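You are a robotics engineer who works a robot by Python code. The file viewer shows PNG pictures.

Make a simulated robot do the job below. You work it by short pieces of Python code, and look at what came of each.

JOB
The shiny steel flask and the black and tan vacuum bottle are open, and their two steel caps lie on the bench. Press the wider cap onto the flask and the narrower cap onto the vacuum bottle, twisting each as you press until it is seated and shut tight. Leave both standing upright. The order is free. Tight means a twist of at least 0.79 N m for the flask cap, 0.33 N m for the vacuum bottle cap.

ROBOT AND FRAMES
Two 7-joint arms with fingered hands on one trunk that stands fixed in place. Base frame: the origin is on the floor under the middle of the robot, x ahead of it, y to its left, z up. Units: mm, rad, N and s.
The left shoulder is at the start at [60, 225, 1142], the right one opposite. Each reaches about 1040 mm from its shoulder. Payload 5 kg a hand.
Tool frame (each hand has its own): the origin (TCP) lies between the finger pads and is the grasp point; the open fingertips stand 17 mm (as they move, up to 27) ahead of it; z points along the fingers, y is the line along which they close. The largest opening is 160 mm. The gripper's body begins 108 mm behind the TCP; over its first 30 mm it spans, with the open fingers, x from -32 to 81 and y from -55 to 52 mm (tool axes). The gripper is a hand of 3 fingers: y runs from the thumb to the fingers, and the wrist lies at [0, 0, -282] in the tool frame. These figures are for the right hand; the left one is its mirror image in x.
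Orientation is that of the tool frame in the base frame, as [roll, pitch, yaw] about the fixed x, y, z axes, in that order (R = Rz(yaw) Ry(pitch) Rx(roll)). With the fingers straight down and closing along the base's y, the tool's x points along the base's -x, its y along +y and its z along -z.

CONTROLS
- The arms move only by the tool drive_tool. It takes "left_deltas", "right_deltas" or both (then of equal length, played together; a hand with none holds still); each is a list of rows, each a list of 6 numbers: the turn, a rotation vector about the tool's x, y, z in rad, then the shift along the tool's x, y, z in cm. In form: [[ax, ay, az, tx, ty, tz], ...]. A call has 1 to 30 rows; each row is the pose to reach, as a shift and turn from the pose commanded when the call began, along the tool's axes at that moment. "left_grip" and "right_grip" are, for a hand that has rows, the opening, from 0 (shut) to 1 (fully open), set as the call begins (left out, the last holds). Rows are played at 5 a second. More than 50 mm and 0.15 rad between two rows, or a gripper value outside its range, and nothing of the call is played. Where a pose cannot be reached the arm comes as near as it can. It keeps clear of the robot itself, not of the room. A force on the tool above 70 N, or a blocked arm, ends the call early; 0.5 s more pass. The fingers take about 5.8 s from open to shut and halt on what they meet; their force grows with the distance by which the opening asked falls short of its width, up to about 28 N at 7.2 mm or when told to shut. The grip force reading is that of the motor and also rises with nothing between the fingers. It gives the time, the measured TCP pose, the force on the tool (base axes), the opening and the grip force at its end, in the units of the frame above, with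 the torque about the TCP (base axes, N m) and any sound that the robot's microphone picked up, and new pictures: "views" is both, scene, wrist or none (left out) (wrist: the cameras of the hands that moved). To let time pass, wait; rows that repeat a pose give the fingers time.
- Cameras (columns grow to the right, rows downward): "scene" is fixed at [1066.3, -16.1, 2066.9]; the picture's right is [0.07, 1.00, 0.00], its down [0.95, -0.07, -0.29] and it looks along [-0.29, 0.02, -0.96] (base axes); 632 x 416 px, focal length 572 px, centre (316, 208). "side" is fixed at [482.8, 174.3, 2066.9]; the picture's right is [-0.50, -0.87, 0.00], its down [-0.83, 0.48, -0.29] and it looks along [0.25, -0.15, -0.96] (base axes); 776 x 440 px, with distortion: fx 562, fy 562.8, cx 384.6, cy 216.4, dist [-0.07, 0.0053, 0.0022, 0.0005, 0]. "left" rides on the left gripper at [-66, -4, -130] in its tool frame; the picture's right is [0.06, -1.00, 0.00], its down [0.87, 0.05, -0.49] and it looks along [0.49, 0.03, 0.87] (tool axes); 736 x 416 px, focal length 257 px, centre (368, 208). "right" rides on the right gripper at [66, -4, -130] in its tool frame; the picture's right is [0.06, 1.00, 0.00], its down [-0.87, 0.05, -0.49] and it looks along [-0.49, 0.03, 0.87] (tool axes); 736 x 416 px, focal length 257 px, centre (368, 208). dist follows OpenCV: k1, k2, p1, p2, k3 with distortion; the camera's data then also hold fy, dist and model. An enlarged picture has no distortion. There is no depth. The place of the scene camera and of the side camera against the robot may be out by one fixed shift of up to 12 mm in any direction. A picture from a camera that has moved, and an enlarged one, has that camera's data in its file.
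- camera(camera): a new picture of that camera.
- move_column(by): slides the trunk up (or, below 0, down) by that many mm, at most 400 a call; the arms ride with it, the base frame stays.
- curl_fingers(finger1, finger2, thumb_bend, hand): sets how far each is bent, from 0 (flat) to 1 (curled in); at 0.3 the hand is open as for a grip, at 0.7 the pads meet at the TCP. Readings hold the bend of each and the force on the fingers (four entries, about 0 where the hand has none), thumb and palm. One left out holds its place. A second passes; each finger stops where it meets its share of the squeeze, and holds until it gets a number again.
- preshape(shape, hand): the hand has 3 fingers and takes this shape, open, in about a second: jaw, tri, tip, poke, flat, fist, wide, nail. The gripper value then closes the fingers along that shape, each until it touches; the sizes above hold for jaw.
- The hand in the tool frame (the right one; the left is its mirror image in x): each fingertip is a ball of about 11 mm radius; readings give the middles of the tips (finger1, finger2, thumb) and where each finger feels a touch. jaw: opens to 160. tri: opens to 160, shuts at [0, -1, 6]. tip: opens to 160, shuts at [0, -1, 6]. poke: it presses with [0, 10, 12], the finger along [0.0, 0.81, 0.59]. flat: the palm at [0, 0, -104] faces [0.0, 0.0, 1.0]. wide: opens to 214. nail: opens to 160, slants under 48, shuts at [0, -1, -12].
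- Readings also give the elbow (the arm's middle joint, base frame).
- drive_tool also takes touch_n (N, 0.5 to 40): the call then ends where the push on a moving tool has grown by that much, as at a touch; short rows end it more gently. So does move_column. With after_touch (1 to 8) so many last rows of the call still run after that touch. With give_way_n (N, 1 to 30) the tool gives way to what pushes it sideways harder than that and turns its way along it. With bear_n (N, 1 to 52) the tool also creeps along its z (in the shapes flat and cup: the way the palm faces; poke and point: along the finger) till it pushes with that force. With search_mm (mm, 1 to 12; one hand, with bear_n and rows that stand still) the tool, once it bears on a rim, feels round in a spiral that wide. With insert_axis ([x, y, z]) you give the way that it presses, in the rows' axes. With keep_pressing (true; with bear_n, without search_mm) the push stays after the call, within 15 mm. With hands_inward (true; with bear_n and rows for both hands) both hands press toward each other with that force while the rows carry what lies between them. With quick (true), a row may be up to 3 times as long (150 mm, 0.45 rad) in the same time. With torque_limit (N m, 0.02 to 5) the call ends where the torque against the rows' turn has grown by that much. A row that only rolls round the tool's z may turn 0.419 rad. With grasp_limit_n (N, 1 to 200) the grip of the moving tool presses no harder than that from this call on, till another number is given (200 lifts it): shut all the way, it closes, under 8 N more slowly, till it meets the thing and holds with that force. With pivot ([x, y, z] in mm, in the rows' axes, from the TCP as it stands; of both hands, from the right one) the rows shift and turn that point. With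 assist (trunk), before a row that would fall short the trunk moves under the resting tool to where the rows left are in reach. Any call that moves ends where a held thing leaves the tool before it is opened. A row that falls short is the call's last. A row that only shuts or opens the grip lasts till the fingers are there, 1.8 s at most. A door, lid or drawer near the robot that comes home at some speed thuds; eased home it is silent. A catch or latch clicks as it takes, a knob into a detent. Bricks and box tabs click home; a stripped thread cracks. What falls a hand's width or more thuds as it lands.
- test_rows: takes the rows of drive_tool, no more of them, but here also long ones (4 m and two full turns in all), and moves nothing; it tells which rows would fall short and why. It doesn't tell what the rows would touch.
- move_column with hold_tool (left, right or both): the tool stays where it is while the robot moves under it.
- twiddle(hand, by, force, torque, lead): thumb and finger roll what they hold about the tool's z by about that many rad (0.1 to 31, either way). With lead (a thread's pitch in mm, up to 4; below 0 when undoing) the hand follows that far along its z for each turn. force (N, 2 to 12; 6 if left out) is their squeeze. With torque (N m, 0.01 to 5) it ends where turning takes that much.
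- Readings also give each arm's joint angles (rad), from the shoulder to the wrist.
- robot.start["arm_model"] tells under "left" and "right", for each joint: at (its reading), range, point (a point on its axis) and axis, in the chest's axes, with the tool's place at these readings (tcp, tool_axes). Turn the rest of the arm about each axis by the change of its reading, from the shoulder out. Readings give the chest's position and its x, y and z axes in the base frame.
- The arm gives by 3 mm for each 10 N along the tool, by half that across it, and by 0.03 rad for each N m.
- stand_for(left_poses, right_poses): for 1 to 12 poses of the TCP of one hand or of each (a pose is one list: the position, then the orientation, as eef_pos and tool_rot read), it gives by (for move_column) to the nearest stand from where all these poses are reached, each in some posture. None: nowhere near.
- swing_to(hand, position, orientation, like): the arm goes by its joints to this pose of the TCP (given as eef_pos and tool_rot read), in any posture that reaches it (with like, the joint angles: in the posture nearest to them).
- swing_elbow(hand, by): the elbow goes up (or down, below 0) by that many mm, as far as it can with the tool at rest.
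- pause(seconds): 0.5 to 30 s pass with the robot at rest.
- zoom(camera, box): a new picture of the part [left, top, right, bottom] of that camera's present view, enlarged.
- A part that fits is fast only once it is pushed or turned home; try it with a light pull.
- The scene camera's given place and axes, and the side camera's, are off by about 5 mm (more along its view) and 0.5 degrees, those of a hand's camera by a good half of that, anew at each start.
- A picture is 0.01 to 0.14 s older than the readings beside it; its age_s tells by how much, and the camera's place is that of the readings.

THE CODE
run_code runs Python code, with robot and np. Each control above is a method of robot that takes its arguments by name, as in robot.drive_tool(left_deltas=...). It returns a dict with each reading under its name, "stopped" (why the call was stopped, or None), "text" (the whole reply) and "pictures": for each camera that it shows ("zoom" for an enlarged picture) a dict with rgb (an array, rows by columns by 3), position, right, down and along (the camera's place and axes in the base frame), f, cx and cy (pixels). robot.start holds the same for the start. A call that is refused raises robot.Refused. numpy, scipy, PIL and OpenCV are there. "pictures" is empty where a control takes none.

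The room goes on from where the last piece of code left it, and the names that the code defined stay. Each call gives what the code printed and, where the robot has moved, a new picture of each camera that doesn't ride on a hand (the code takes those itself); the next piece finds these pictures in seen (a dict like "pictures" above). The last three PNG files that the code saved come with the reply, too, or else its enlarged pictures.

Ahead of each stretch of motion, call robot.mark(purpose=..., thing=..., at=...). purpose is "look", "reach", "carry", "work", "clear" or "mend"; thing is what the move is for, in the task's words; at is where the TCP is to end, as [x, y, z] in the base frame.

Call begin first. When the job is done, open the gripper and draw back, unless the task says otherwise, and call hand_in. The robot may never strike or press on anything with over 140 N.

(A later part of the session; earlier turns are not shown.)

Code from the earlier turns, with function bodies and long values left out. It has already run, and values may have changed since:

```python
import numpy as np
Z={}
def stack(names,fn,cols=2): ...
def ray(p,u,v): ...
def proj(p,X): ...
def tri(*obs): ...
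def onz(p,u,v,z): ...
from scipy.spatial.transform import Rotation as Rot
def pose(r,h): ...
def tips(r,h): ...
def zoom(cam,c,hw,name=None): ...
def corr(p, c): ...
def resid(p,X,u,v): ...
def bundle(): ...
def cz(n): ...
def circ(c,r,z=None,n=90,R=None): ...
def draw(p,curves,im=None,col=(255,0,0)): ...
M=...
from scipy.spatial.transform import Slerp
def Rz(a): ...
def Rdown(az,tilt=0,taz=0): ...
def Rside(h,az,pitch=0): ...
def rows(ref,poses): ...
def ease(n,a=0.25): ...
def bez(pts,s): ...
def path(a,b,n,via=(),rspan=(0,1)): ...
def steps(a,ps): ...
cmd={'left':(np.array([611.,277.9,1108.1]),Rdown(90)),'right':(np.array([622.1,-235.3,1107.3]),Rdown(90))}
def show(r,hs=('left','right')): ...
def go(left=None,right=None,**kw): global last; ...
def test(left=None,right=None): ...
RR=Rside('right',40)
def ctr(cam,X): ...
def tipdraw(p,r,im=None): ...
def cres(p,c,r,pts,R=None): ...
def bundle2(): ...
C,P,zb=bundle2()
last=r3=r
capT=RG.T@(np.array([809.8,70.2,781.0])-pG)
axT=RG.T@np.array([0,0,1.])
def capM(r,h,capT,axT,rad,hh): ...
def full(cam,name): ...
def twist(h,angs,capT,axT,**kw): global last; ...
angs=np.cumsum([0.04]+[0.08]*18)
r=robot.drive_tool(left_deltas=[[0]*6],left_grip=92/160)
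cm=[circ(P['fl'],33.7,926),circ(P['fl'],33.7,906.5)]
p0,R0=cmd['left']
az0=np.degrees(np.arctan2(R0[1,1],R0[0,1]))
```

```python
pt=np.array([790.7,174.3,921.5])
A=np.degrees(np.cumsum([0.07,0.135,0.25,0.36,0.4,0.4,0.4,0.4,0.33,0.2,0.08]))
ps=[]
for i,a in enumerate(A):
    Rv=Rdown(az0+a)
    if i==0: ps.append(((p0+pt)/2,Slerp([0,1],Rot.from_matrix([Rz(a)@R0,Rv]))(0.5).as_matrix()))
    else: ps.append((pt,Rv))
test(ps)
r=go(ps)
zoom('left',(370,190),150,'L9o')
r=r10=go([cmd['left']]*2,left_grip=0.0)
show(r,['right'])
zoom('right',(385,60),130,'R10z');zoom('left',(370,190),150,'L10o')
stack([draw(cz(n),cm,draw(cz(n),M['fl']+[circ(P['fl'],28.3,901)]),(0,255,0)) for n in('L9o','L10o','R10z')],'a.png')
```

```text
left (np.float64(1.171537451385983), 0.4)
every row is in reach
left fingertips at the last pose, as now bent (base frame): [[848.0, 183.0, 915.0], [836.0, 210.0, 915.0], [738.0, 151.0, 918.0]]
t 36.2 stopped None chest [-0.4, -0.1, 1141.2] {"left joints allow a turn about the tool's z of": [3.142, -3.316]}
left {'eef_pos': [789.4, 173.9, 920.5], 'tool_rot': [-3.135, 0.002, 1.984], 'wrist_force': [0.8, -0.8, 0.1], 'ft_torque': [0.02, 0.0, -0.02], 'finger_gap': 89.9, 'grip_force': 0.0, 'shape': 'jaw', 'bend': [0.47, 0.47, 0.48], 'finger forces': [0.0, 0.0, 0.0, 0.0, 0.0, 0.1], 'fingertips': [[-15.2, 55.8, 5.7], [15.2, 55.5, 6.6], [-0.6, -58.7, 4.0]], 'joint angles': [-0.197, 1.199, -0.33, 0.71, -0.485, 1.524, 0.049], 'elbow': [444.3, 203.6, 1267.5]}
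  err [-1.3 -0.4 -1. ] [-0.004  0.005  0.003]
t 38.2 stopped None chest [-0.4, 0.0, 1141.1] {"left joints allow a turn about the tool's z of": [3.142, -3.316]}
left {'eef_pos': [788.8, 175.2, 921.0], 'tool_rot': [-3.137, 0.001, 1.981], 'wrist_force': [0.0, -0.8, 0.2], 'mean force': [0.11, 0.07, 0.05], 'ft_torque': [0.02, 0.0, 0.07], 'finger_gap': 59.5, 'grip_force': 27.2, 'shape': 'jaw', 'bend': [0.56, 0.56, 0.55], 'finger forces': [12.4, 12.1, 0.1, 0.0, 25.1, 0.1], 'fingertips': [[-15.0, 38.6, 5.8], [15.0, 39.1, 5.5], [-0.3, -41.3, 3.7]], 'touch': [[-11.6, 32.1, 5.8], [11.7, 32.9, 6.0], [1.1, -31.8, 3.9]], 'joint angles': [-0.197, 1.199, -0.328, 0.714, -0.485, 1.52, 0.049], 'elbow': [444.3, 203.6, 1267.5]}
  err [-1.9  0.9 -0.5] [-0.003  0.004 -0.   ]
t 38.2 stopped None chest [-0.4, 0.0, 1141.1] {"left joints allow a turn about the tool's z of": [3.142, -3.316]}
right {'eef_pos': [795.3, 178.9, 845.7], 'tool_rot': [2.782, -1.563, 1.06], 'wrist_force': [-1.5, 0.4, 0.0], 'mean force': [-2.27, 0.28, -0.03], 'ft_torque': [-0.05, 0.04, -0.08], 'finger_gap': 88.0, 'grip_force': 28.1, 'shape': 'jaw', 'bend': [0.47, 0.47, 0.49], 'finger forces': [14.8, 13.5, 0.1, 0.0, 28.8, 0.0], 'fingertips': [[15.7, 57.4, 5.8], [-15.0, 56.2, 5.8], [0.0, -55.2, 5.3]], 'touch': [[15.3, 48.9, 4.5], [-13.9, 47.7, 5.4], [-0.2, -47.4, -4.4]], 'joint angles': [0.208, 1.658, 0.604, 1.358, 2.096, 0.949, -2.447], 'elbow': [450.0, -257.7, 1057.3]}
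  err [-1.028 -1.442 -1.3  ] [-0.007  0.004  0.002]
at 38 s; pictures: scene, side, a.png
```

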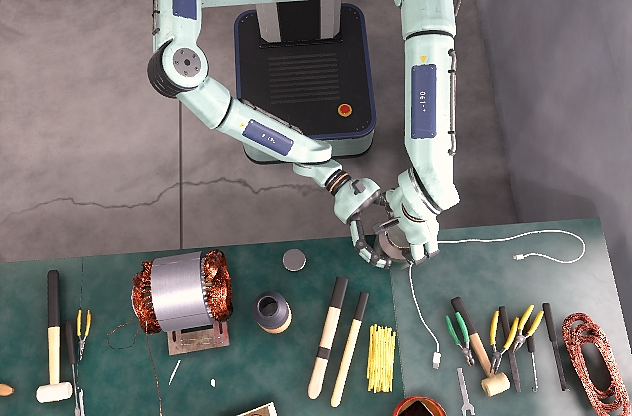

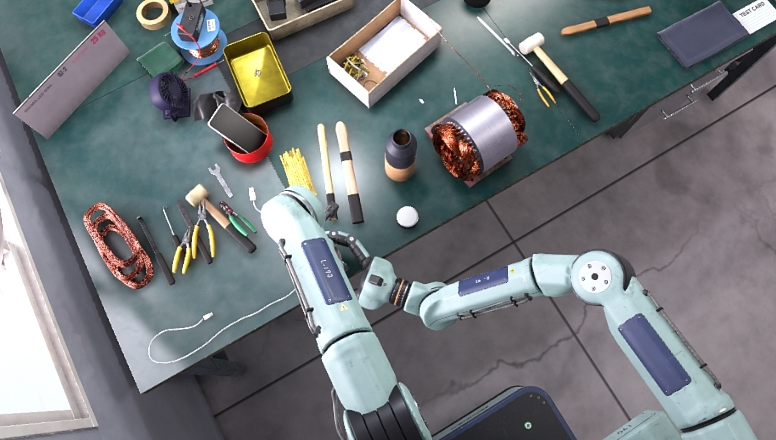

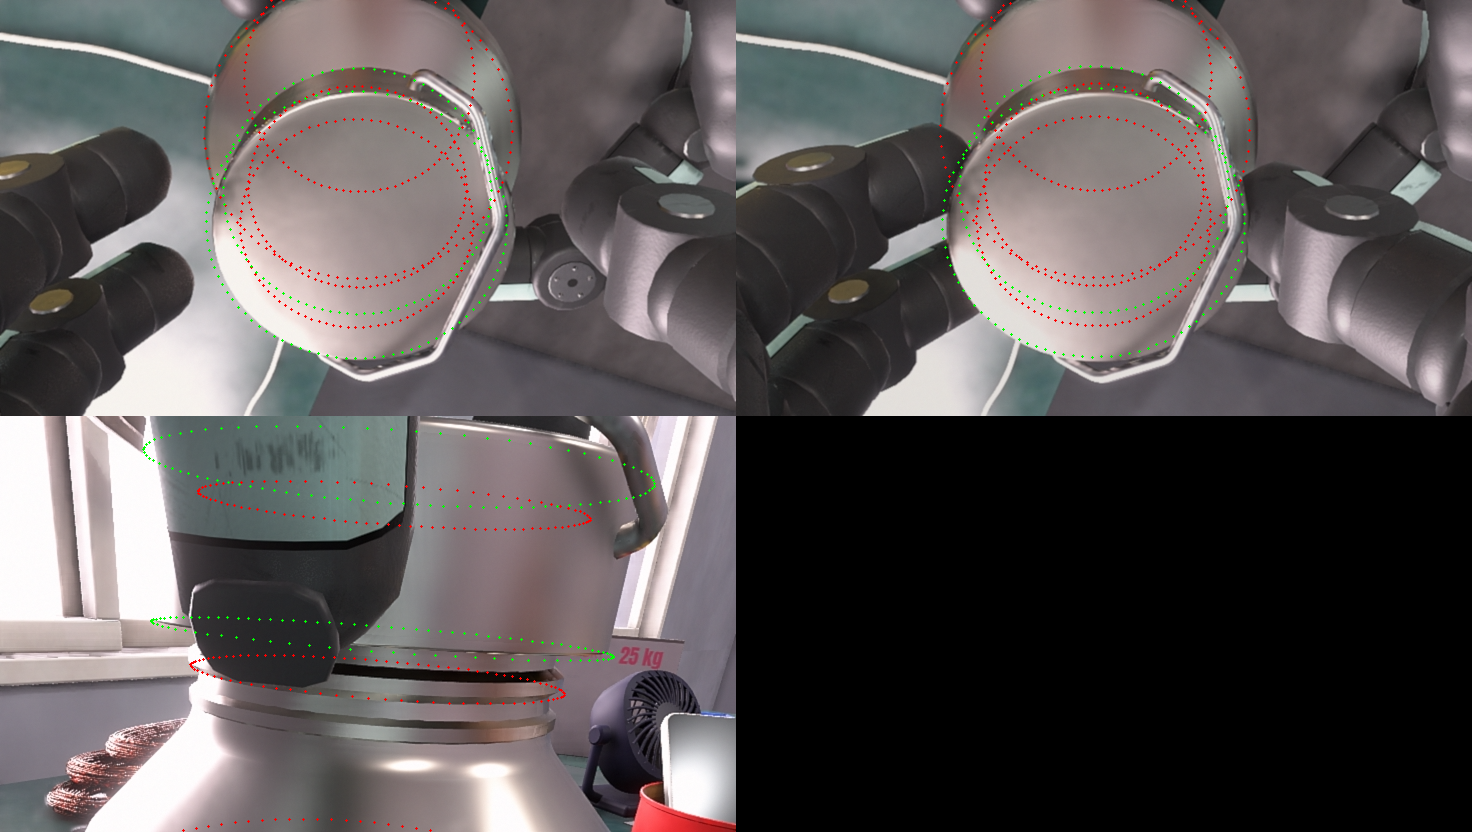

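```python
robot.mark(purpose='work',thing='wider cap',at=[790,174,920])
Z0=np.zeros(3);AX=np.array([0,0,-1.])
angs=np.cumsum([0.0,0.04]+[0.08]*28)
r=r11=twist('left',angs,Z0,AX,bear_n=10,torque_limit=0.7,keep_pressing=True)
zoom('right',(385,60),130,'R11z');zoom('left',(370,190),150,'L11o')
stack([draw(cz(n),cm,draw(cz(n),M['fl']+[circ(P['fl'],28.3,901)]),(0,255,0)) for n in('L11o','R11z')],'a.png')
```

```text
t 44.8 stopped stopped in row 29 (left hand): the torque grew by the amount asked; the commanded pose is now the measured one chest [-0.5, -0.1, 1141.0] {"left joints allow a turn about the tool's z of": [1.047, -5.411], 'stopped in row 29 (left hand)': 'the torque grew by the amount asked; the commanded pose is now the measured one'}
left {'eef_pos': [791.4, 175.3, 918.8], 'tool_rot': [-3.14, -0.002, -0.138], 'wrist_force': [-1.6, -0.1, 1.8], 'ft_torque': [0.04, 0.02, 0.06], 'finger_gap': 59.5, 'grip_force': 28.2, 'shape': 'jaw', 'bend': [0.56, 0.56, 0.55], 'finger forces': [14.2, 13.5, 0.1, 0.0, 27.4, 0.0], 'fingertips': [[-15.0, 38.6, 5.8], [15.0, 39.1, 5.5], [-0.3, -41.3, 3.7]], 'touch': [[-11.9, 32.2, 6.4], [10.8, 33.3, 6.2], [1.0, -32.1, 4.5]], 'joint angles': [-0.101, 1.185, -0.03, 0.714, -0.785, 1.534, -1.965], 'elbow': [444.0, 228.0, 1262.6]}
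  err [0. 0. 0.] [0. 0. 0.]
right {'eef_pos': [795.3, 178.4, 845.6], 'tool_rot': [2.649, -1.564, 1.165], 'wrist_force': [-0.8, -0.2, -0.1], 'ft_torque': [0.0, -0.02, -0.22], 'finger_gap': 88.1, 'grip_force': 28.1, 'shape': 'jaw', 'bend': [0.47, 0.47, 0.49], 'finger forces': [14.4, 13.9, 0.1, 0.1, 28.6, 0.0], 'fingertips': [[15.7, 57.4, 5.8], [-15.0, 56.2, 5.8], [0.0, -55.2, 5.3]], 'touch': [[15.3, 48.4, 4.3], [-16.1, 49.2, 4.3], [0.1, -47.8, -4.3]], 'joint angles': [0.201, 1.66, 0.604, 1.367, 2.128, 0.976, -2.487], 'elbow': [454.2, -256.5, 1057.8]}
  err [-1.028 -1.942 -1.4  ] [-0.006  0.003 -0.026]
at 45 s; pictures: scene, side, a.png
```

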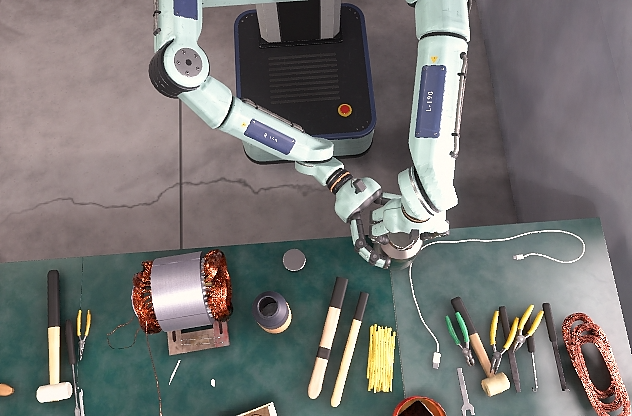

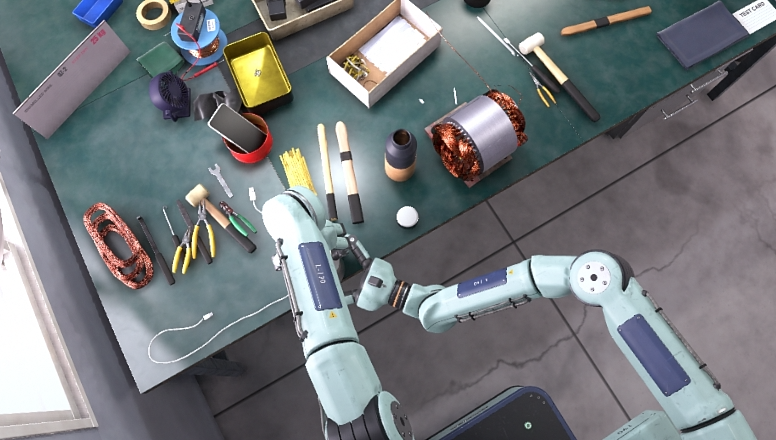

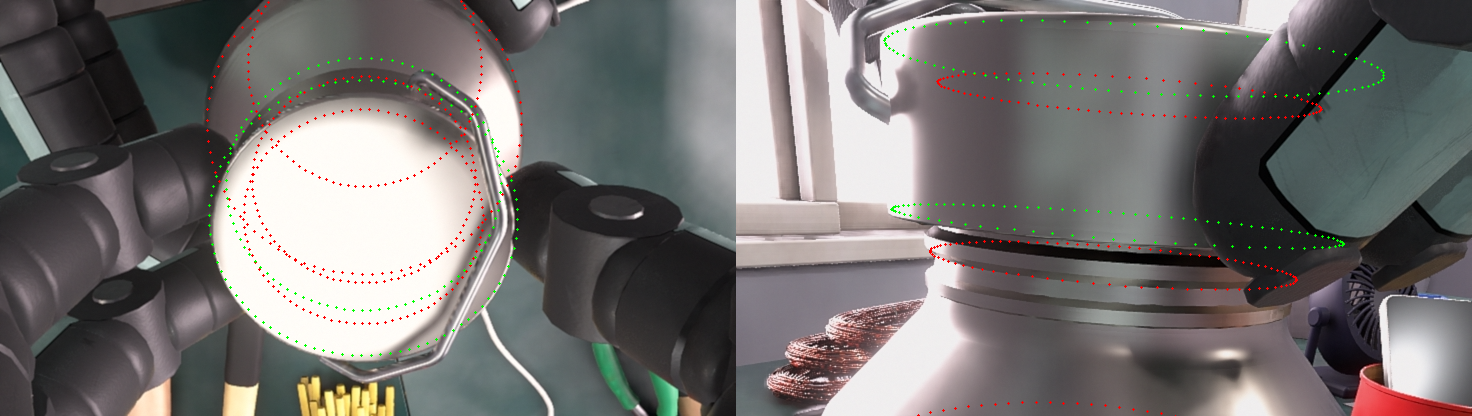

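```python
angs=np.cumsum([0.0]+[0.02]*9)
r=r12=twist('left',angs,Z0,AX,bear_n=10,torque_limit=0.97,keep_pressing=True)
zoom('right',(385,60),130,'R12z');zoom('left',(370,190),150,'L12o')
stack(['L12o','R12z'],'a.png')
```

```text
t 49.0 stopped stopped in row 10 (left hand): the torque grew by the amount asked; the commanded pose is now the measured one chest [-0.5, -0.1, 1141.0] {"left joints allow a turn about the tool's z of": [0.873, -5.585], 'stopped in row 10 (left hand)': 'the torque grew by the amount asked; the commanded pose is now the measured one'}
left {'eef_pos': [792.1, 174.9, 917.3], 'tool_rot': [3.14, -0.006, -0.255], 'wrist_force': [-0.9, 0.1, 2.1], 'ft_torque': [0.02, 0.0, 0.4], 'finger_gap': 59.4, 'grip_force': 28.5, 'shape': 'jaw', 'bend': [0.56, 0.56, 0.55], 'finger forces': [13.9, 15.0, 0.0, 0.1, 27.4, 0.1], 'fingertips': [[-15.0, 38.6, 5.8], [15.0, 39.1, 5.5], [-0.5, -40.0, 4.1]], 'touch': [[-12.7, 33.2, 5.8], [10.6, 32.9, 5.7], [0.9, -31.4, 4.4]], 'joint angles': [-0.094, 1.185, -0.014, 0.714, -0.796, 1.532, -2.08], 'elbow': [447.1, 230.5, 1262.6]}
  err [0. 0. 0.] [0. 0. 0.]
right {'eef_pos': [794.8, 179.3, 845.1], 'tool_rot': [2.65, -1.561, 1.138], 'wrist_force': [0.1, 1.8, 0.4], 'ft_torque': [-0.02, 0.04, -0.38], 'finger_gap': 88.1, 'grip_force': 28.2, 'shape': 'jaw', 'bend': [0.47, 0.47, 0.49], 'finger forces': [14.1, 13.4, 0.1, 0.0, 28.9, 0.0], 'fingertips': [[14.6, 55.8, 5.5], [-15.0, 56.2, 5.8], [0.0, -55.2, 5.3]], 'touch': [[14.3, 49.4, 5.4], [-14.7, 48.5, 5.2], [0.1, -48.4, -4.4]], 'joint angles': [0.192, 1.663, 0.606, 1.374, 2.162, 1.009, -2.532], 'elbow': [454.0, -254.6, 1057.2]}
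  err [-1.528 -1.042 -1.9  ] [-0.009  0.004 -0.052]
at 49 s; pictures: scene, side, a.png
```

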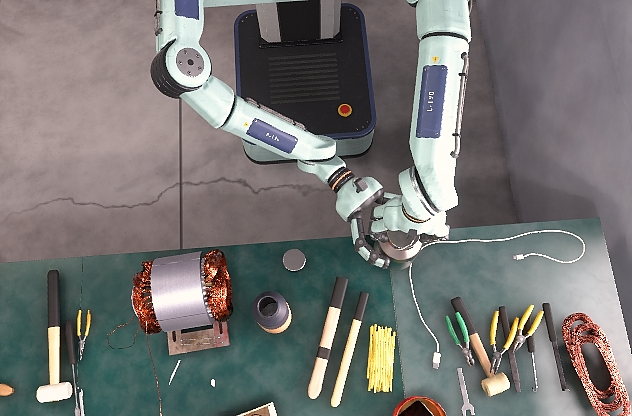

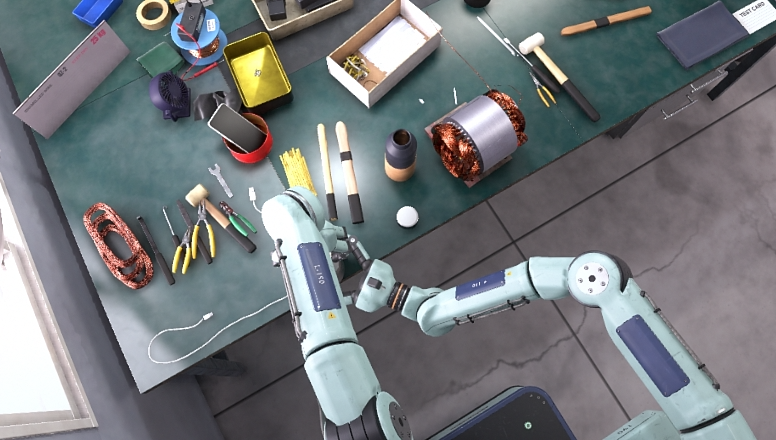

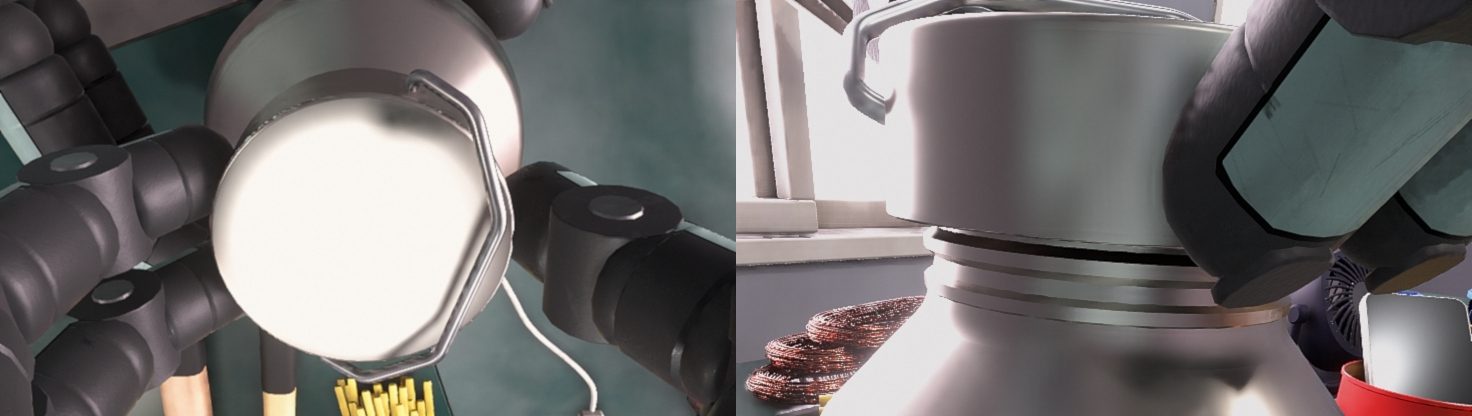

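```python
print(r12['text'][:400])
robot.mark(purpose='clear',thing='steel flask',at=[792,175,917])
r=r13=robot.drive_tool(left_deltas=[[0]*6],right_deltas=[[0]*6],left_grip=104/160,right_grip=0.8);cmd['left']=pose(r,'left');show(r)
def spheres(h,p,R,gap):
    sx=1 if h=='right' else -1;g=gap/2+11
    L=[]
    for x,s in((15,1),(-15,1),(0,-1)):
        L+=[(x,s*g,6,12),(x,s*(g*0.75+28),-20,14),(x,s*(g*0.5+45),-55,15),(x,s*50,-90,16)]
    L+=[(0,25,-135,36),(0,-25,-135,36),(sx*66,-4,-130,20),(0,0,-190,45),(0,0,-240,50),(0,0,-282,55)]
    L=np.array(L,float);return p+L[:,:3]@R.T,L[:,3]
def dcyl(X,c,rad,z1):
    a=np.linalg.norm(X[:,:2]-c[:2],axis=1)-rad;b=X[:,2]-z1
    return np.where((a>0)&(b>0),np.hypot(a,b),np.maximum(a,b))
def dbox(X,lo,hi): return np.linalg.norm(np.maximum(0,np.maximum(np.array(lo)-X,X-np.array(hi))),axis=1)
bo=P['bo'].copy()
def clear(pl,pr,gl,gr):
    for i,(a,b) in enumerate(zip(pl,pr)):
        o=[]
        A,ra=spheres('left',*a,gl(i));B,rb=spheres('right',*b,gr(i))
        hh=(np.linalg.norm(A[:,None]-B[None],axis=2)-ra[:,None]-rb[None]).min()
        for X,rr in((A,ra),(B,rb)):
            o.append([int((np.minimum(dcyl(X,P['fl'],48,880),dcyl(X,P['fl'],39,934))-rr).min()),int((np.minimum(dcyl(X,bo,36,905),dcyl(X,bo,25,945))-rr).min()),int((dbox(X,[780,-400,760],[990,-190,960])-rr).min()),int((dbox(X,[747,-2000,700],[1500,680,762])-rr).min())])
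        print(i+1,a[0].round(),b[0].round(),'hands',int(hh),o)
def Rturn(az,tilt,taz): return Rdown(az,tilt,taz)
print(np.abs(Rturn(-50,90,40)-RR).max(),np.abs(Rturn(60,90,-30)-Rside('left',-30)).max())
RLs=Rside('left',-30);n=30
p0,R0=cmd['left'];az0=np.degrees(np.arctan2(R0[1,1],R0[0,1]))
bg=np.array([bo[0],bo[1],866.])+8*RLs[:,2]
Pl=bez([p0,p0+[0,0,140],(700,230,1050),(590,130,880),bg-320*RLs[:,2]],ease(n,0.15))
u=np.r_[np.zeros(3),ease(n-3,0.12)]
pl=[(p,Rturn(az0+(60-az0)*s,90*s,-30)) for p,s in zip(Pl,u)]
q0=cmd['right'][0]
Pr=bez([q0,q0-170*RR[:,2],(660,-20,900),(790,-65,960),(799,-60,880)],ease(n,0.15))
u=np.r_[np.zeros(5),ease(n-5,0.12)]
pr=[(p,Rturn(-50+150*s,90-88*s,40-27.4*s)) for p,s in zip(Pr,u)]
test(pl,pr);clear(pl,pr,lambda i:104,lambda i:max(70,128-5.5*(i+1)))
```

```text
time_s: 49.0
left_eef_pos: [792.1, 174.9, 917.3]
left_tool_rot: [3.14, -0.006, -0.255]
left_wrist_force: [-0.9, 0.1, 2.1]
left_ft_torque: [0.02, 0.0, 0.4]
left_finger_gap: 59.4
left_grip_force: 28.5
left_shape: jaw
left_bend: [0.56, 0.56, 0.55]
left_finger forces: [13.9, 15.0, 0.0, 0.1, 27.4, 0.1]
left_fingertips: [[-15.0, 38.6, 5.8], [15.0, 39.1, 5.5], [-0.5, -40.0, 4.1]]
left_touch: [[-12.7, 33.
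t 50.9 stopped None chest [-0.3, -0.1, 1141.2] {"left joints allow a turn about the tool's z of": [0.873, -5.585], "right joints allow a turn about the tool's z of": [5.934, -1.571]}
left {'eef_pos': [792.3, 174.7, 917.1], 'tool_rot': [3.141, -0.006, -0.266], 'wrist_force': [0.7, -0.2, 0.6], 'mean force': [-0.26, -0.1, 0.84], 'ft_torque': [0.01, -0.02, 0.02], 'finger_gap': 102.5, 'grip_force': 0.0, 'shape': 'jaw', 'bend': [0.44, 0.44, 0.45], 'finger forces': [0.1, 0.0, 0.1, 0.1, 0.1, 0.0], 'fingertips': [[-14.6, 62.2, 5.9], [15.1, 62.6, 6.8], [-0.3, -63.3, 4.5]], 'joint angles': [-0.094, 1.187, -0.012, 0.712, -0.798, 1.531, -2.091], 'elbow': [444.0, 231.0, 1261.6]}
  err [0. 0. 0.] [0. 0. 0.]
right {'eef_pos': [794.9, 179.4, 844.6], 'tool_rot': [2.686, -1.564, 1.112], 'wrist_force': [-0.9, 0.1, 0.1], 'mean force': [0.04, 0.32, 0.34], 'ft_torque': [-0.01, -0.01, 0.01], 'finger_gap': 127.3, 'grip_force': 0.0, 'shape': 'jaw', 'bend': [0.38, 0.38, 0.39], 'finger forces': [0.1, 0.0, 0.0, 0.0, 0.1, 0.0], 'fingertips': [[14.8, 75.3, 6.1], [-14.2, 73.6, 6.6], [0.1, -74.4, 4.4]], 'joint angles': [0.195, 1.663, 0.604, 1.368, 2.149, 0.997, -2.515], 'elbow': [455.0, -256.4, 1059.1]}
  err [-1.428 -0.942 -2.4  ] [-0.006  0.003 -0.042]
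3.3306690738754696e-16 3.1819273924420947e-16
left (np.float64(14.575963529589131), 0.13819726238388044)
right (np.float64(13.943837090600828), 0.15585231185128026)
every row is in reach
left fingertips at the last pose, as now bent (base frame): [[689.0, 96.0, 882.0], [689.0, 96.0, 852.0], [625.0, -11.0, 867.0]]
right fingertips at the last pose, as now bent (base frame): [[764.0, 12.0, 872.0], [794.0, 15.0, 873.0], [798.0, -135.0, 875.0]]
1 [792. 175. 919.] [795. 179. 847.] hands 32 [[12, 201, 272, 138], [12, 174, 220, 54]]
2 [792. 175. 924.] [792. 176. 847.] hands 37 [[12, 202, 272, 143], [8, 175, 220, 54]]
3 [792. 175. 932.] [786. 171. 847.] hands 45 [[12, 204, 273, 151], [5, 175, 221, 54]]
4 [791. 175. 943.] [778. 164. 847.] hands 53 [[12, 207, 274, 162], [4, 176, 223, 54]]
5 [789. 176. 957.] [768. 155. 848.] hands 67 [[17, 212, 276, 176], [5, 176, 222, 56]]
6 [785. 178. 971.] [758. 145. 849.] hands 79 [[27, 217, 280, 188], [8, 177, 217, 59]]
7 [779. 180. 984.] [749. 134. 850.] hands 90 [[37, 224, 286, 199], [13, 178, 214, 66]]
8 [771. 182. 996.] [740. 124. 852.] hands 98 [[47, 234, 291, 207], [19, 179, 210, 74]]
9 [ 759.  184. 1004.] [732. 113. 854.] hands 102 [[55, 245, 297, 211], [28, 179, 204, 73]]
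10 [ 745.  185. 1007.] [724. 101. 857.] hands 103 [[61, 256, 303, 211], [38, 181, 200, 74]]
11 [ 731.  184. 1006.] [717.  90. 860.] hands 101 [[67, 265, 308, 208], [48, 182, 197, 76]]
12 [ 717.  182. 1001.] [712.  78. 864.] hands 96 [[72, 271, 310, 202], [58, 182, 193, 79]]
13 [705. 179. 994.] [707.  65. 869.] hands 91 [[77, 275, 311, 196], [66, 181, 191, 83]]
14 [694. 174. 986.] [704.  52. 874.] hands 87 [[73, 279, 313, 191], [74, 181, 188, 87]]
15 [683. 169. 977.] [703.  40. 879.] hands 83 [[69, 283, 314, 185], [81, 179, 186, 92]]
16 [674. 163. 967.] [704.  27. 885.] hands 81 [[64, 287, 316, 181], [88, 174, 184, 96]]
17 [666. 156. 957.] [706.  15. 891.] hands 79 [[59, 290, 318, 176], [94, 169, 182, 100]]
18 [658. 149. 947.] [711.   3. 897.] hands 80 [[56, 293, 319, 173], [99, 162, 178, 103]]
19 [652. 141. 937.] [717.  -8. 902.] hands 84 [[53, 295, 321, 170], [103, 155, 170, 107]]
20 [646. 132. 926.] [725. -19. 907.] hands 89 [[53, 296, 322, 167], [105, 147, 150, 111]]
21 [642. 123. 916.] [734. -28. 912.] hands 96 [[55, 297, 322, 165], [107, 138, 130, 115]]
22 [638. 113. 906.] [744. -37. 915.] hands 104 [[59, 297, 309, 162], [108, 130, 110, 119]]
23 [636. 102. 896.] [756. -44. 916.] hands 112 [[64, 295, 295, 159], [110, 120, 91, 123]]
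24 [636.  91. 887.] [768. -51. 915.] hands 119 [[63, 292, 280, 146], [113, 111, 71, 125]]
25 [637.  79. 879.] [780. -56. 911.] hands 123 [[63, 288, 265, 133], [115, 103, 55, 124]]
26 [641.  67. 873.] [790. -59. 903.] hands 121 [[64, 281, 250, 120], [116, 88, 45, 119]]
27 [645.  57. 869.] [796. -60. 893.] hands 116 [[66, 275, 238, 109], [115, 78, 44, 111]]
28 [649.  50. 867.] [798. -60. 886.] hands 109 [[66, 269, 229, 100], [113, 70, 46, 105]]
29 [652.  46. 866.] [799. -60. 882.] hands 105 [[67, 265, 224, 95], [110, 65, 47, 100]]
30 [653.  45. 866.] [799. -60. 880.] hands 103 [[67, 264, 222, 94], [110, 64, 47, 99]]
at 51 s; pictures: scene, side
```

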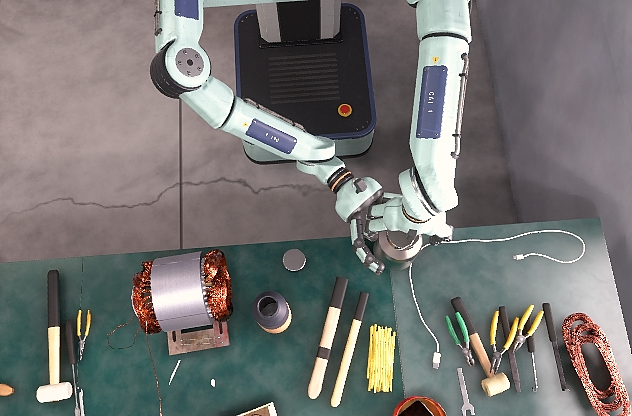

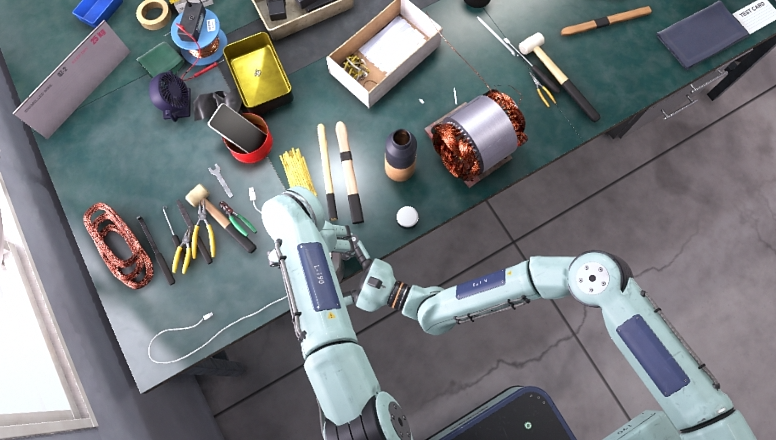

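```python
cmd['right']=pose(r13,'right');q0,Q0=cmd['right']
a_r=np.degrees(np.arctan2(Q0[1,2],Q0[0,2]));print(a_r)
v=np.interp(np.arange(30),[0,1,2,4,8,24,29],[6,14,19,19,12,12,1.5]);s=np.cumsum(v)/v.sum()
Pr=bez([q0,q0-180*Q0[:,2],(660,-20,900),(790,-65,960),(799,-60,875)],s)
u=np.r_[np.zeros(3),ease(27,0.12)]
pr=[(p,Rturn(a_r-90+(190-a_r)*s,90-88*s,a_r+(12.6-a_r)*s)) for p,s in zip(Pr,u)]
test(pl,pr)
import io,contextlib
clear(pl,pr,lambda i:104,lambda i:max(70,128-5.5*(i+1)))
```

```text
37.60884774751399
left (np.float64(14.575963529589131), 0.13819726238388044)
right (np.float64(19.39338945312353), 0.14353525423183522)
every row is in reach
left fingertips at the last pose, as now bent (base frame): [[689.0, 96.0, 882.0], [689.0, 96.0, 852.0], [625.0, -11.0, 867.0]]
right fingertips at the last pose, as now bent (base frame): [[772.0, 11.0, 868.0], [802.0, 15.0, 869.0], [813.0, -134.0, 870.0]]
1 [792. 175. 919.] [790. 176. 845.] hands 35 [[12, 201, 272, 138], [10, 176, 233, 51]]
2 [792. 175. 924.] [779. 167. 845.] hands 38 [[12, 202, 272, 143], [8, 176, 234, 52]]
3 [792. 175. 932.] [764. 154. 846.] hands 44 [[12, 204, 273, 151], [12, 177, 228, 53]]
4 [791. 175. 943.] [750. 141. 847.] hands 51 [[12, 207, 274, 162], [17, 178, 222, 57]]
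5 [789. 176. 957.] [737. 126. 850.] hands 64 [[17, 212, 276, 176], [25, 177, 210, 65]]
6 [785. 178. 971.] [726. 113. 853.] hands 74 [[27, 217, 280, 188], [35, 178, 201, 73]]
7 [779. 180. 984.] [718. 100. 856.] hands 84 [[37, 224, 286, 199], [45, 179, 193, 83]]
8 [771. 182. 996.] [711.  88. 859.] hands 94 [[47, 234, 291, 207], [55, 180, 189, 84]]
9 [ 759.  184. 1004.] [706.  78. 863.] hands 103 [[55, 245, 297, 211], [66, 182, 186, 86]]
10 [ 745.  185. 1007.] [702.  67. 866.] hands 106 [[61, 256, 303, 211], [76, 183, 184, 88]]
11 [ 731.  184. 1006.] [699.  56. 871.] hands 104 [[67, 265, 308, 208], [82, 182, 181, 91]]
12 [ 717.  182. 1001.] [698.  45. 876.] hands 101 [[72, 271, 310, 202], [89, 181, 179, 94]]
13 [705. 179. 994.] [698.  33. 881.] hands 97 [[77, 275, 311, 196], [94, 178, 176, 96]]
14 [694. 174. 986.] [700.  22. 886.] hands 94 [[73, 279, 313, 191], [99, 173, 173, 99]]
15 [683. 169. 977.] [703.  12. 891.] hands 92 [[69, 283, 314, 185], [103, 167, 172, 101]]
16 [674. 163. 967.] [707.   2. 896.] hands 91 [[64, 287, 316, 181], [106, 161, 170, 104]]
17 [666. 156. 957.] [713.  -8. 901.] hands 90 [[59, 290, 318, 176], [108, 154, 169, 106]]
18 [658. 149. 947.] [720. -17. 905.] hands 92 [[56, 293, 319, 173], [111, 147, 163, 108]]
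19 [652. 141. 937.] [729. -25. 909.] hands 96 [[53, 295, 321, 170], [112, 139, 145, 111]]
20 [646. 132. 926.] [738. -33. 912.] hands 101 [[53, 296, 322, 167], [112, 132, 127, 114]]
21 [642. 123. 916.] [747. -40. 914.] hands 108 [[55, 297, 322, 165], [112, 124, 109, 117]]
22 [638. 113. 906.] [758. -46. 915.] hands 115 [[59, 297, 309, 162], [113, 115, 92, 120]]
23 [636. 102. 896.] [769. -52. 913.] hands 121 [[64, 295, 295, 159], [114, 108, 75, 122]]
24 [636.  91. 887.] [779. -56. 909.] hands 125 [[63, 292, 280, 146], [115, 101, 59, 121]]
25 [637.  79. 879.] [789. -59. 902.] hands 126 [[63, 288, 265, 133], [116, 93, 48, 116]]
26 [641.  67. 873.] [794. -60. 893.] hands 121 [[64, 281, 250, 120], [114, 83, 44, 110]]
27 [645.  57. 869.] [797. -60. 886.] hands 115 [[66, 275, 238, 109], [114, 76, 45, 104]]
28 [649.  50. 867.] [798. -60. 880.] hands 109 [[66, 269, 229, 100], [111, 69, 46, 99]]
29 [652.  46. 866.] [799. -60. 877.] hands 104 [[67, 265, 224, 95], [110, 65, 47, 95]]
30 [653.  45. 866.] [799. -60. 875.] hands 103 [[67, 264, 222, 94], [109, 64, 47, 94]]
at 51 s; pictures: scene, side
```

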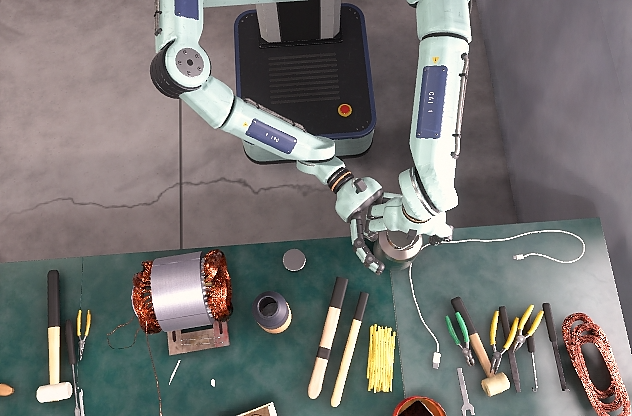

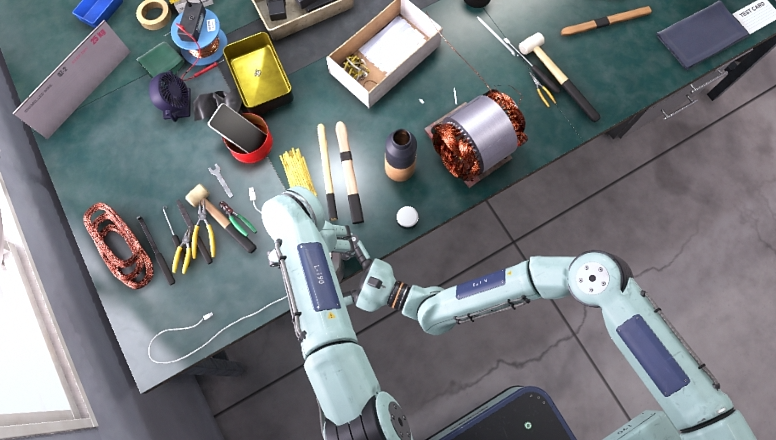

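```python
robot.mark(purpose='reach',thing='narrower cap',at=[799,-60,780])
r=r14=go(pl,pr,views='wrist')
Z['L14']=dict(r['pictures']['left'],cam='left');Z['R14']=dict(r['pictures']['right'],cam='right')
M['nc']=[circ(P['nc'],25.8),circ(P['nc'],25.8,zb)]
M['bo']=[circ(P['bo'],21.4),circ(P['bo'],36,zb),circ(P['bo'],36,895)]
allM=M['nc']+M['bo']+M['fl']
zoom('right',ctr('right',P['nc']),90,'R14z');zoom('left',ctr('left',P['nc']),70,'L14z')
stack([draw(cz(n),allM) for n in('L14','R14','L14z','R14z')],'a.png')
zoom('scene',(400,244),52,'S14');zoom('side',(319,263),62,'D14')
stack([draw(cz(n),[circ(P['fl'],33.7,925)]) for n in('S14','D14')],'b.png')
```

```text
t 59.6 stopped None chest [-0.5, 0.1, 1141.2] {"left joints allow a turn about the tool's z of": [5.76, -3.142], "right joints allow a turn about the tool's z of": [5.411, -0.873]}
left {'eef_pos': [653.0, 44.9, 866.9], 'tool_rot': [2.78, 1.567, 2.257], 'wrist_force': [-0.2, 0.4, 0.0], 'ft_torque': [-0.02, -0.01, 0.01], 'finger_gap': 102.7, 'grip_force': 0.1, 'shape': 'jaw', 'bend': [0.44, 0.44, 0.44], 'finger forces': [0.1, 0.1, 0.0, 0.0, 0.1, 0.1], 'fingertips': [[-14.6, 62.2, 5.9], [15.1, 62.6, 6.8], [-0.6, -63.5, 5.5]], 'joint angles': [1.058, 1.71, 0.862, 2.098, -0.595, -0.894, 0.485], 'elbow': [279.4, 505.3, 953.1]}
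  err [ 0.386 -0.155  0.9  ] [0.003 0.002 0.001]
right {'eef_pos': [798.9, -60.2, 876.2], 'tool_rot': [-3.141, 0.033, -2.971], 'wrist_force': [-0.1, 0.0, 0.8], 'ft_torque': [0.01, 0.01, 0.02], 'finger_gap': 127.3, 'grip_force': 0.1, 'shape': 'jaw', 'bend': [0.38, 0.38, 0.39], 'finger forces': [0.1, 0.0, 0.1, 0.1, 0.0, 0.0], 'fingertips': [[14.8, 75.3, 6.1], [-14.2, 73.6, 6.6], [0.1, -74.4, 4.4]], 'joint angles': [-0.433, 1.489, -1.018, 0.552, 0.225, 1.587, -2.178], 'elbow': [438.9, -98.4, 1197.1]}
  err [-0.1 -0.2  1.2] [-0.002  0.001 -0.004]
at 60 s; pictures: scene, side, a.png, b.png
```

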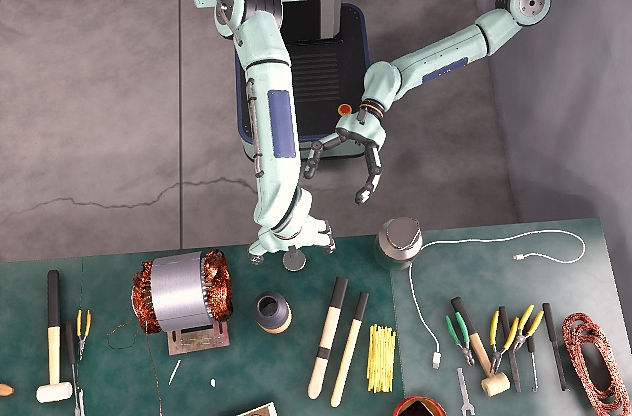

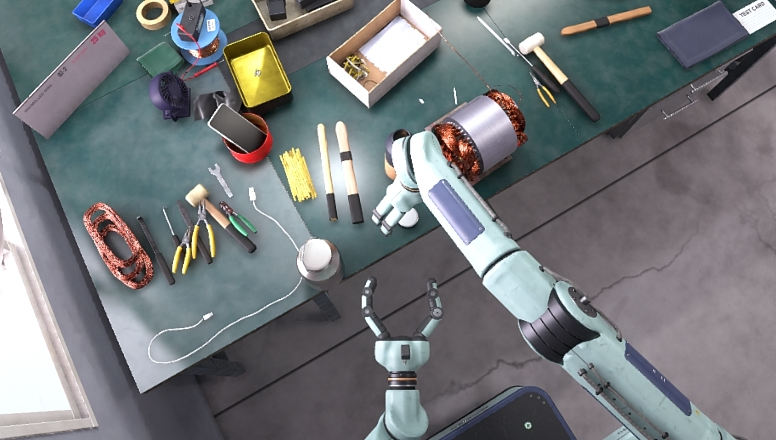

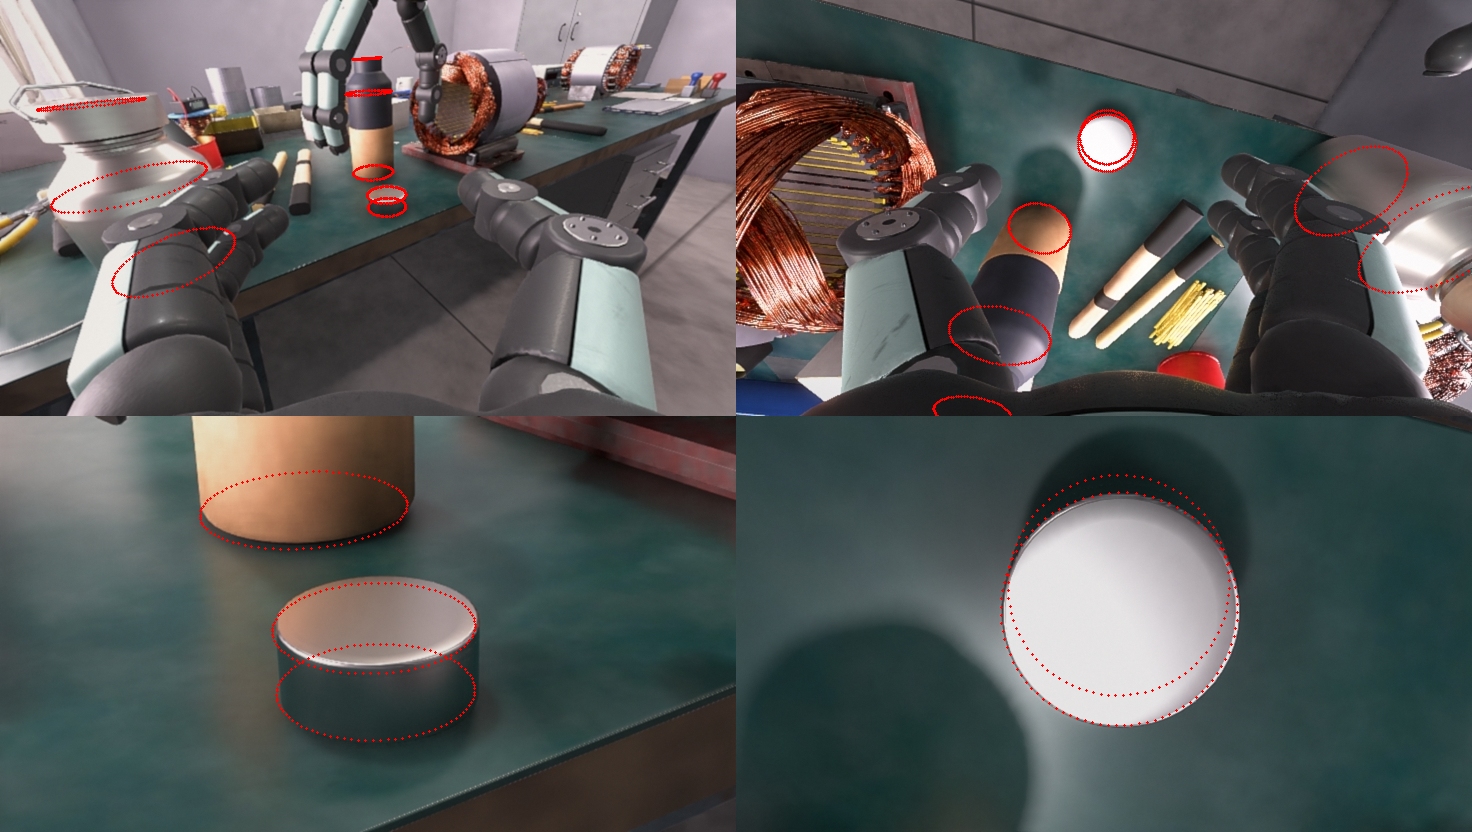

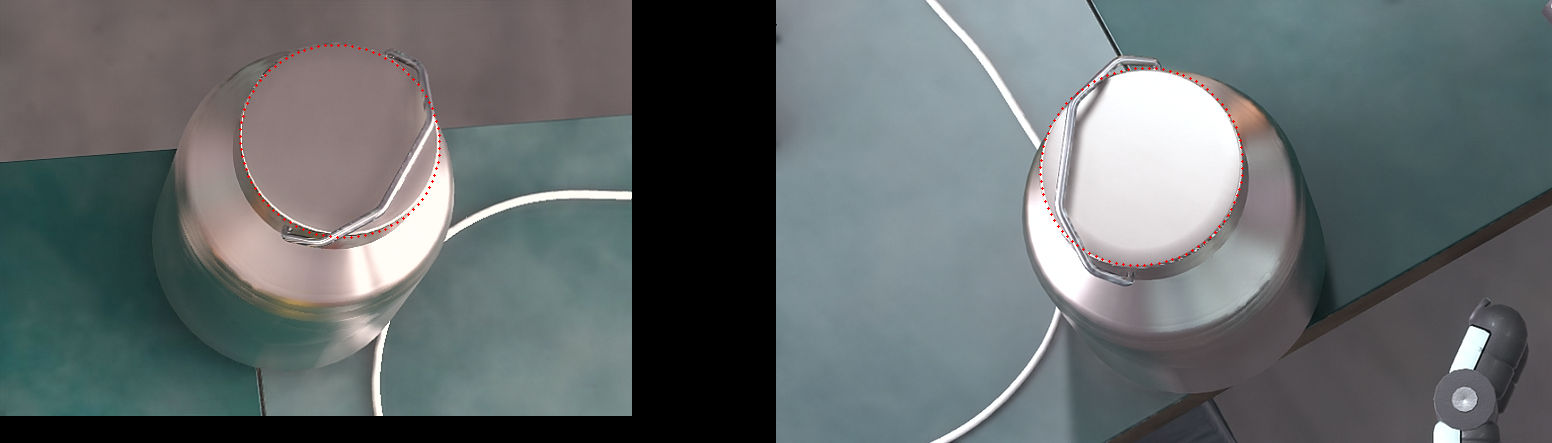

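```python
robot.mark(purpose='reach',thing='narrower cap',at=[799,-61,781])
RN=cmd['right'][1]
r=go(right=path(cmd['right'],(np.array([799.4,-60.8,780.0]),RN),10),right_grip=68/160)
print(tips(r,'right'))
M['nc']=[circ([799.4,-60.2,782.2],25.5),circ([799.4,-60.2,zb],25.5)]
zoom('right',(370,200),120,'R15z');zoom('left',ctr('left',P['nc']),70,'L15z')
stack([draw(cz(n),M['nc'],tipdraw(cz(n),r)) for n in('L15z','R15z')],'a.png')
```

```text
t 62.1 stopped None chest [-0.4, 0.0, 1141.2] {"right joints allow a turn about the tool's z of": [5.236, -0.873]}
right {'eef_pos': [800.4, -60.4, 780.8], 'tool_rot': [3.14, 0.033, -2.971], 'wrist_force': [-0.4, 0.5, 0.0], 'ft_torque': [-0.02, -0.03, 0.01], 'finger_gap': 67.3, 'grip_force': 0.1, 'shape': 'jaw', 'bend': [0.53, 0.53, 0.53], 'finger forces': [0.0, 0.1, 0.0, 0.1, 0.0, 0.0], 'fingertips': [[14.7, 44.6, 4.8], [-15.0, 44.3, 7.2], [0.0, -46.1, 4.9]], 'joint angles': [-0.353, 1.621, -0.963, 0.469, 0.251, 1.461, -2.1], 'elbow': [444.5, -106.5, 1142.2]}
  err [1.  0.4 0.8] [-0.     0.002 -0.004]
[[ 778.502  -18.908  775.589]
 [ 807.883  -14.147  774.169]
 [ 808.387 -105.795  775.829]]
at 62 s; pictures: scene, side, a.png
```

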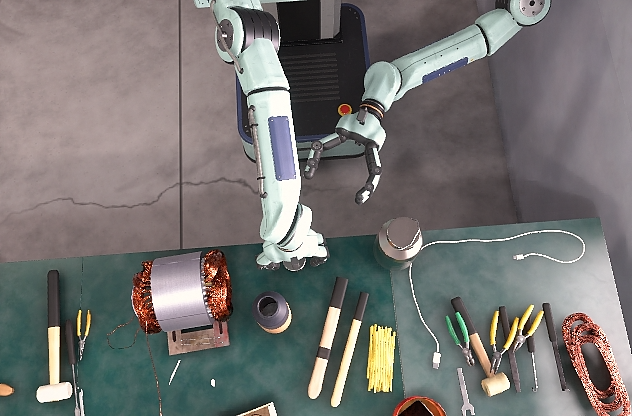

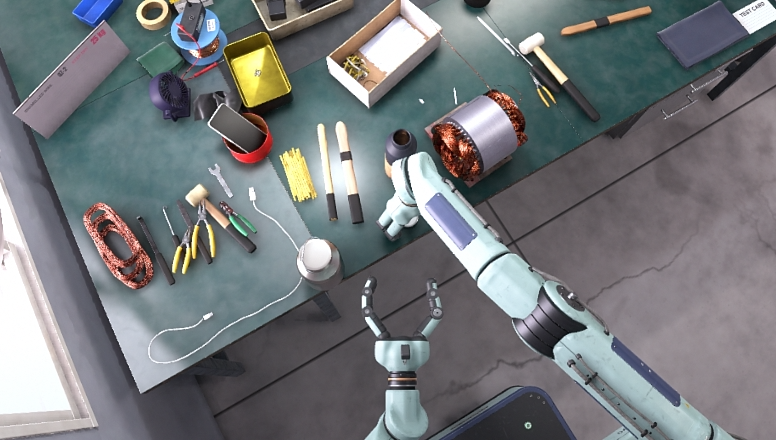

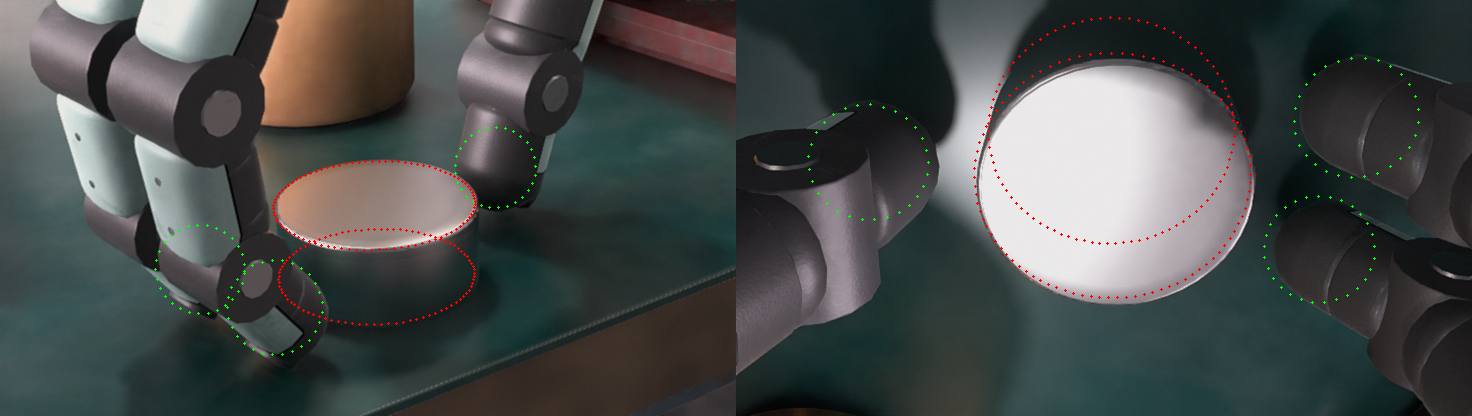

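```python
r=r16=go(right=[cmd['right']]*2,right_grip=0.0)
print(tips(r,'right'))
zoom('right',(370,200),120,'R16z');zoom('left',ctr('left',P['nc']),70,'L16z');zoom('left',ctr('left',P['bo']-[0,0,40]),90,'L16b')
stack([draw(cz(n),M['nc']+M['bo']) for n in('L16z','R16z','L16b')],'a.png')
```

```text
t 64.1 stopped None chest [-0.3, 0.0, 1141.2] {"right joints allow a turn about the tool's z of": [5.236, -0.873]}
right {'eef_pos': [800.5, -60.5, 780.3], 'tool_rot': [3.14, 0.033, -2.971], 'wrist_force': [-0.4, 0.3, -0.6], 'mean force': [-0.02, 0.02, 0.28], 'ft_torque': [0.02, -0.02, -0.02], 'finger_gap': 42.8, 'grip_force': 28.1, 'shape': 'jaw', 'bend': [0.6, 0.6, 0.59], 'finger forces': [12.7, 13.6, 0.0, 0.0, 26.3, 0.1], 'fingertips': [[15.3, 30.8, 6.2], [-14.8, 31.2, 5.9], [-0.4, -31.6, 4.0]], 'touch': [[11.8, 25.1, 6.2], [-12.2, 23.8, 5.8], [-0.1, -22.2, 3.7]], 'joint angles': [-0.353, 1.621, -0.963, 0.469, 0.251, 1.461, -2.1], 'elbow': [443.6, -109.8, 1142.4]}
  err [1.1 0.3 0.3] [-0.     0.002 -0.004]
[[780.4   -32.699 773.648]
 [809.969 -27.2   774.941]
 [806.389 -91.544 776.265]]
at 64 s; pictures: scene, side, a.png
```

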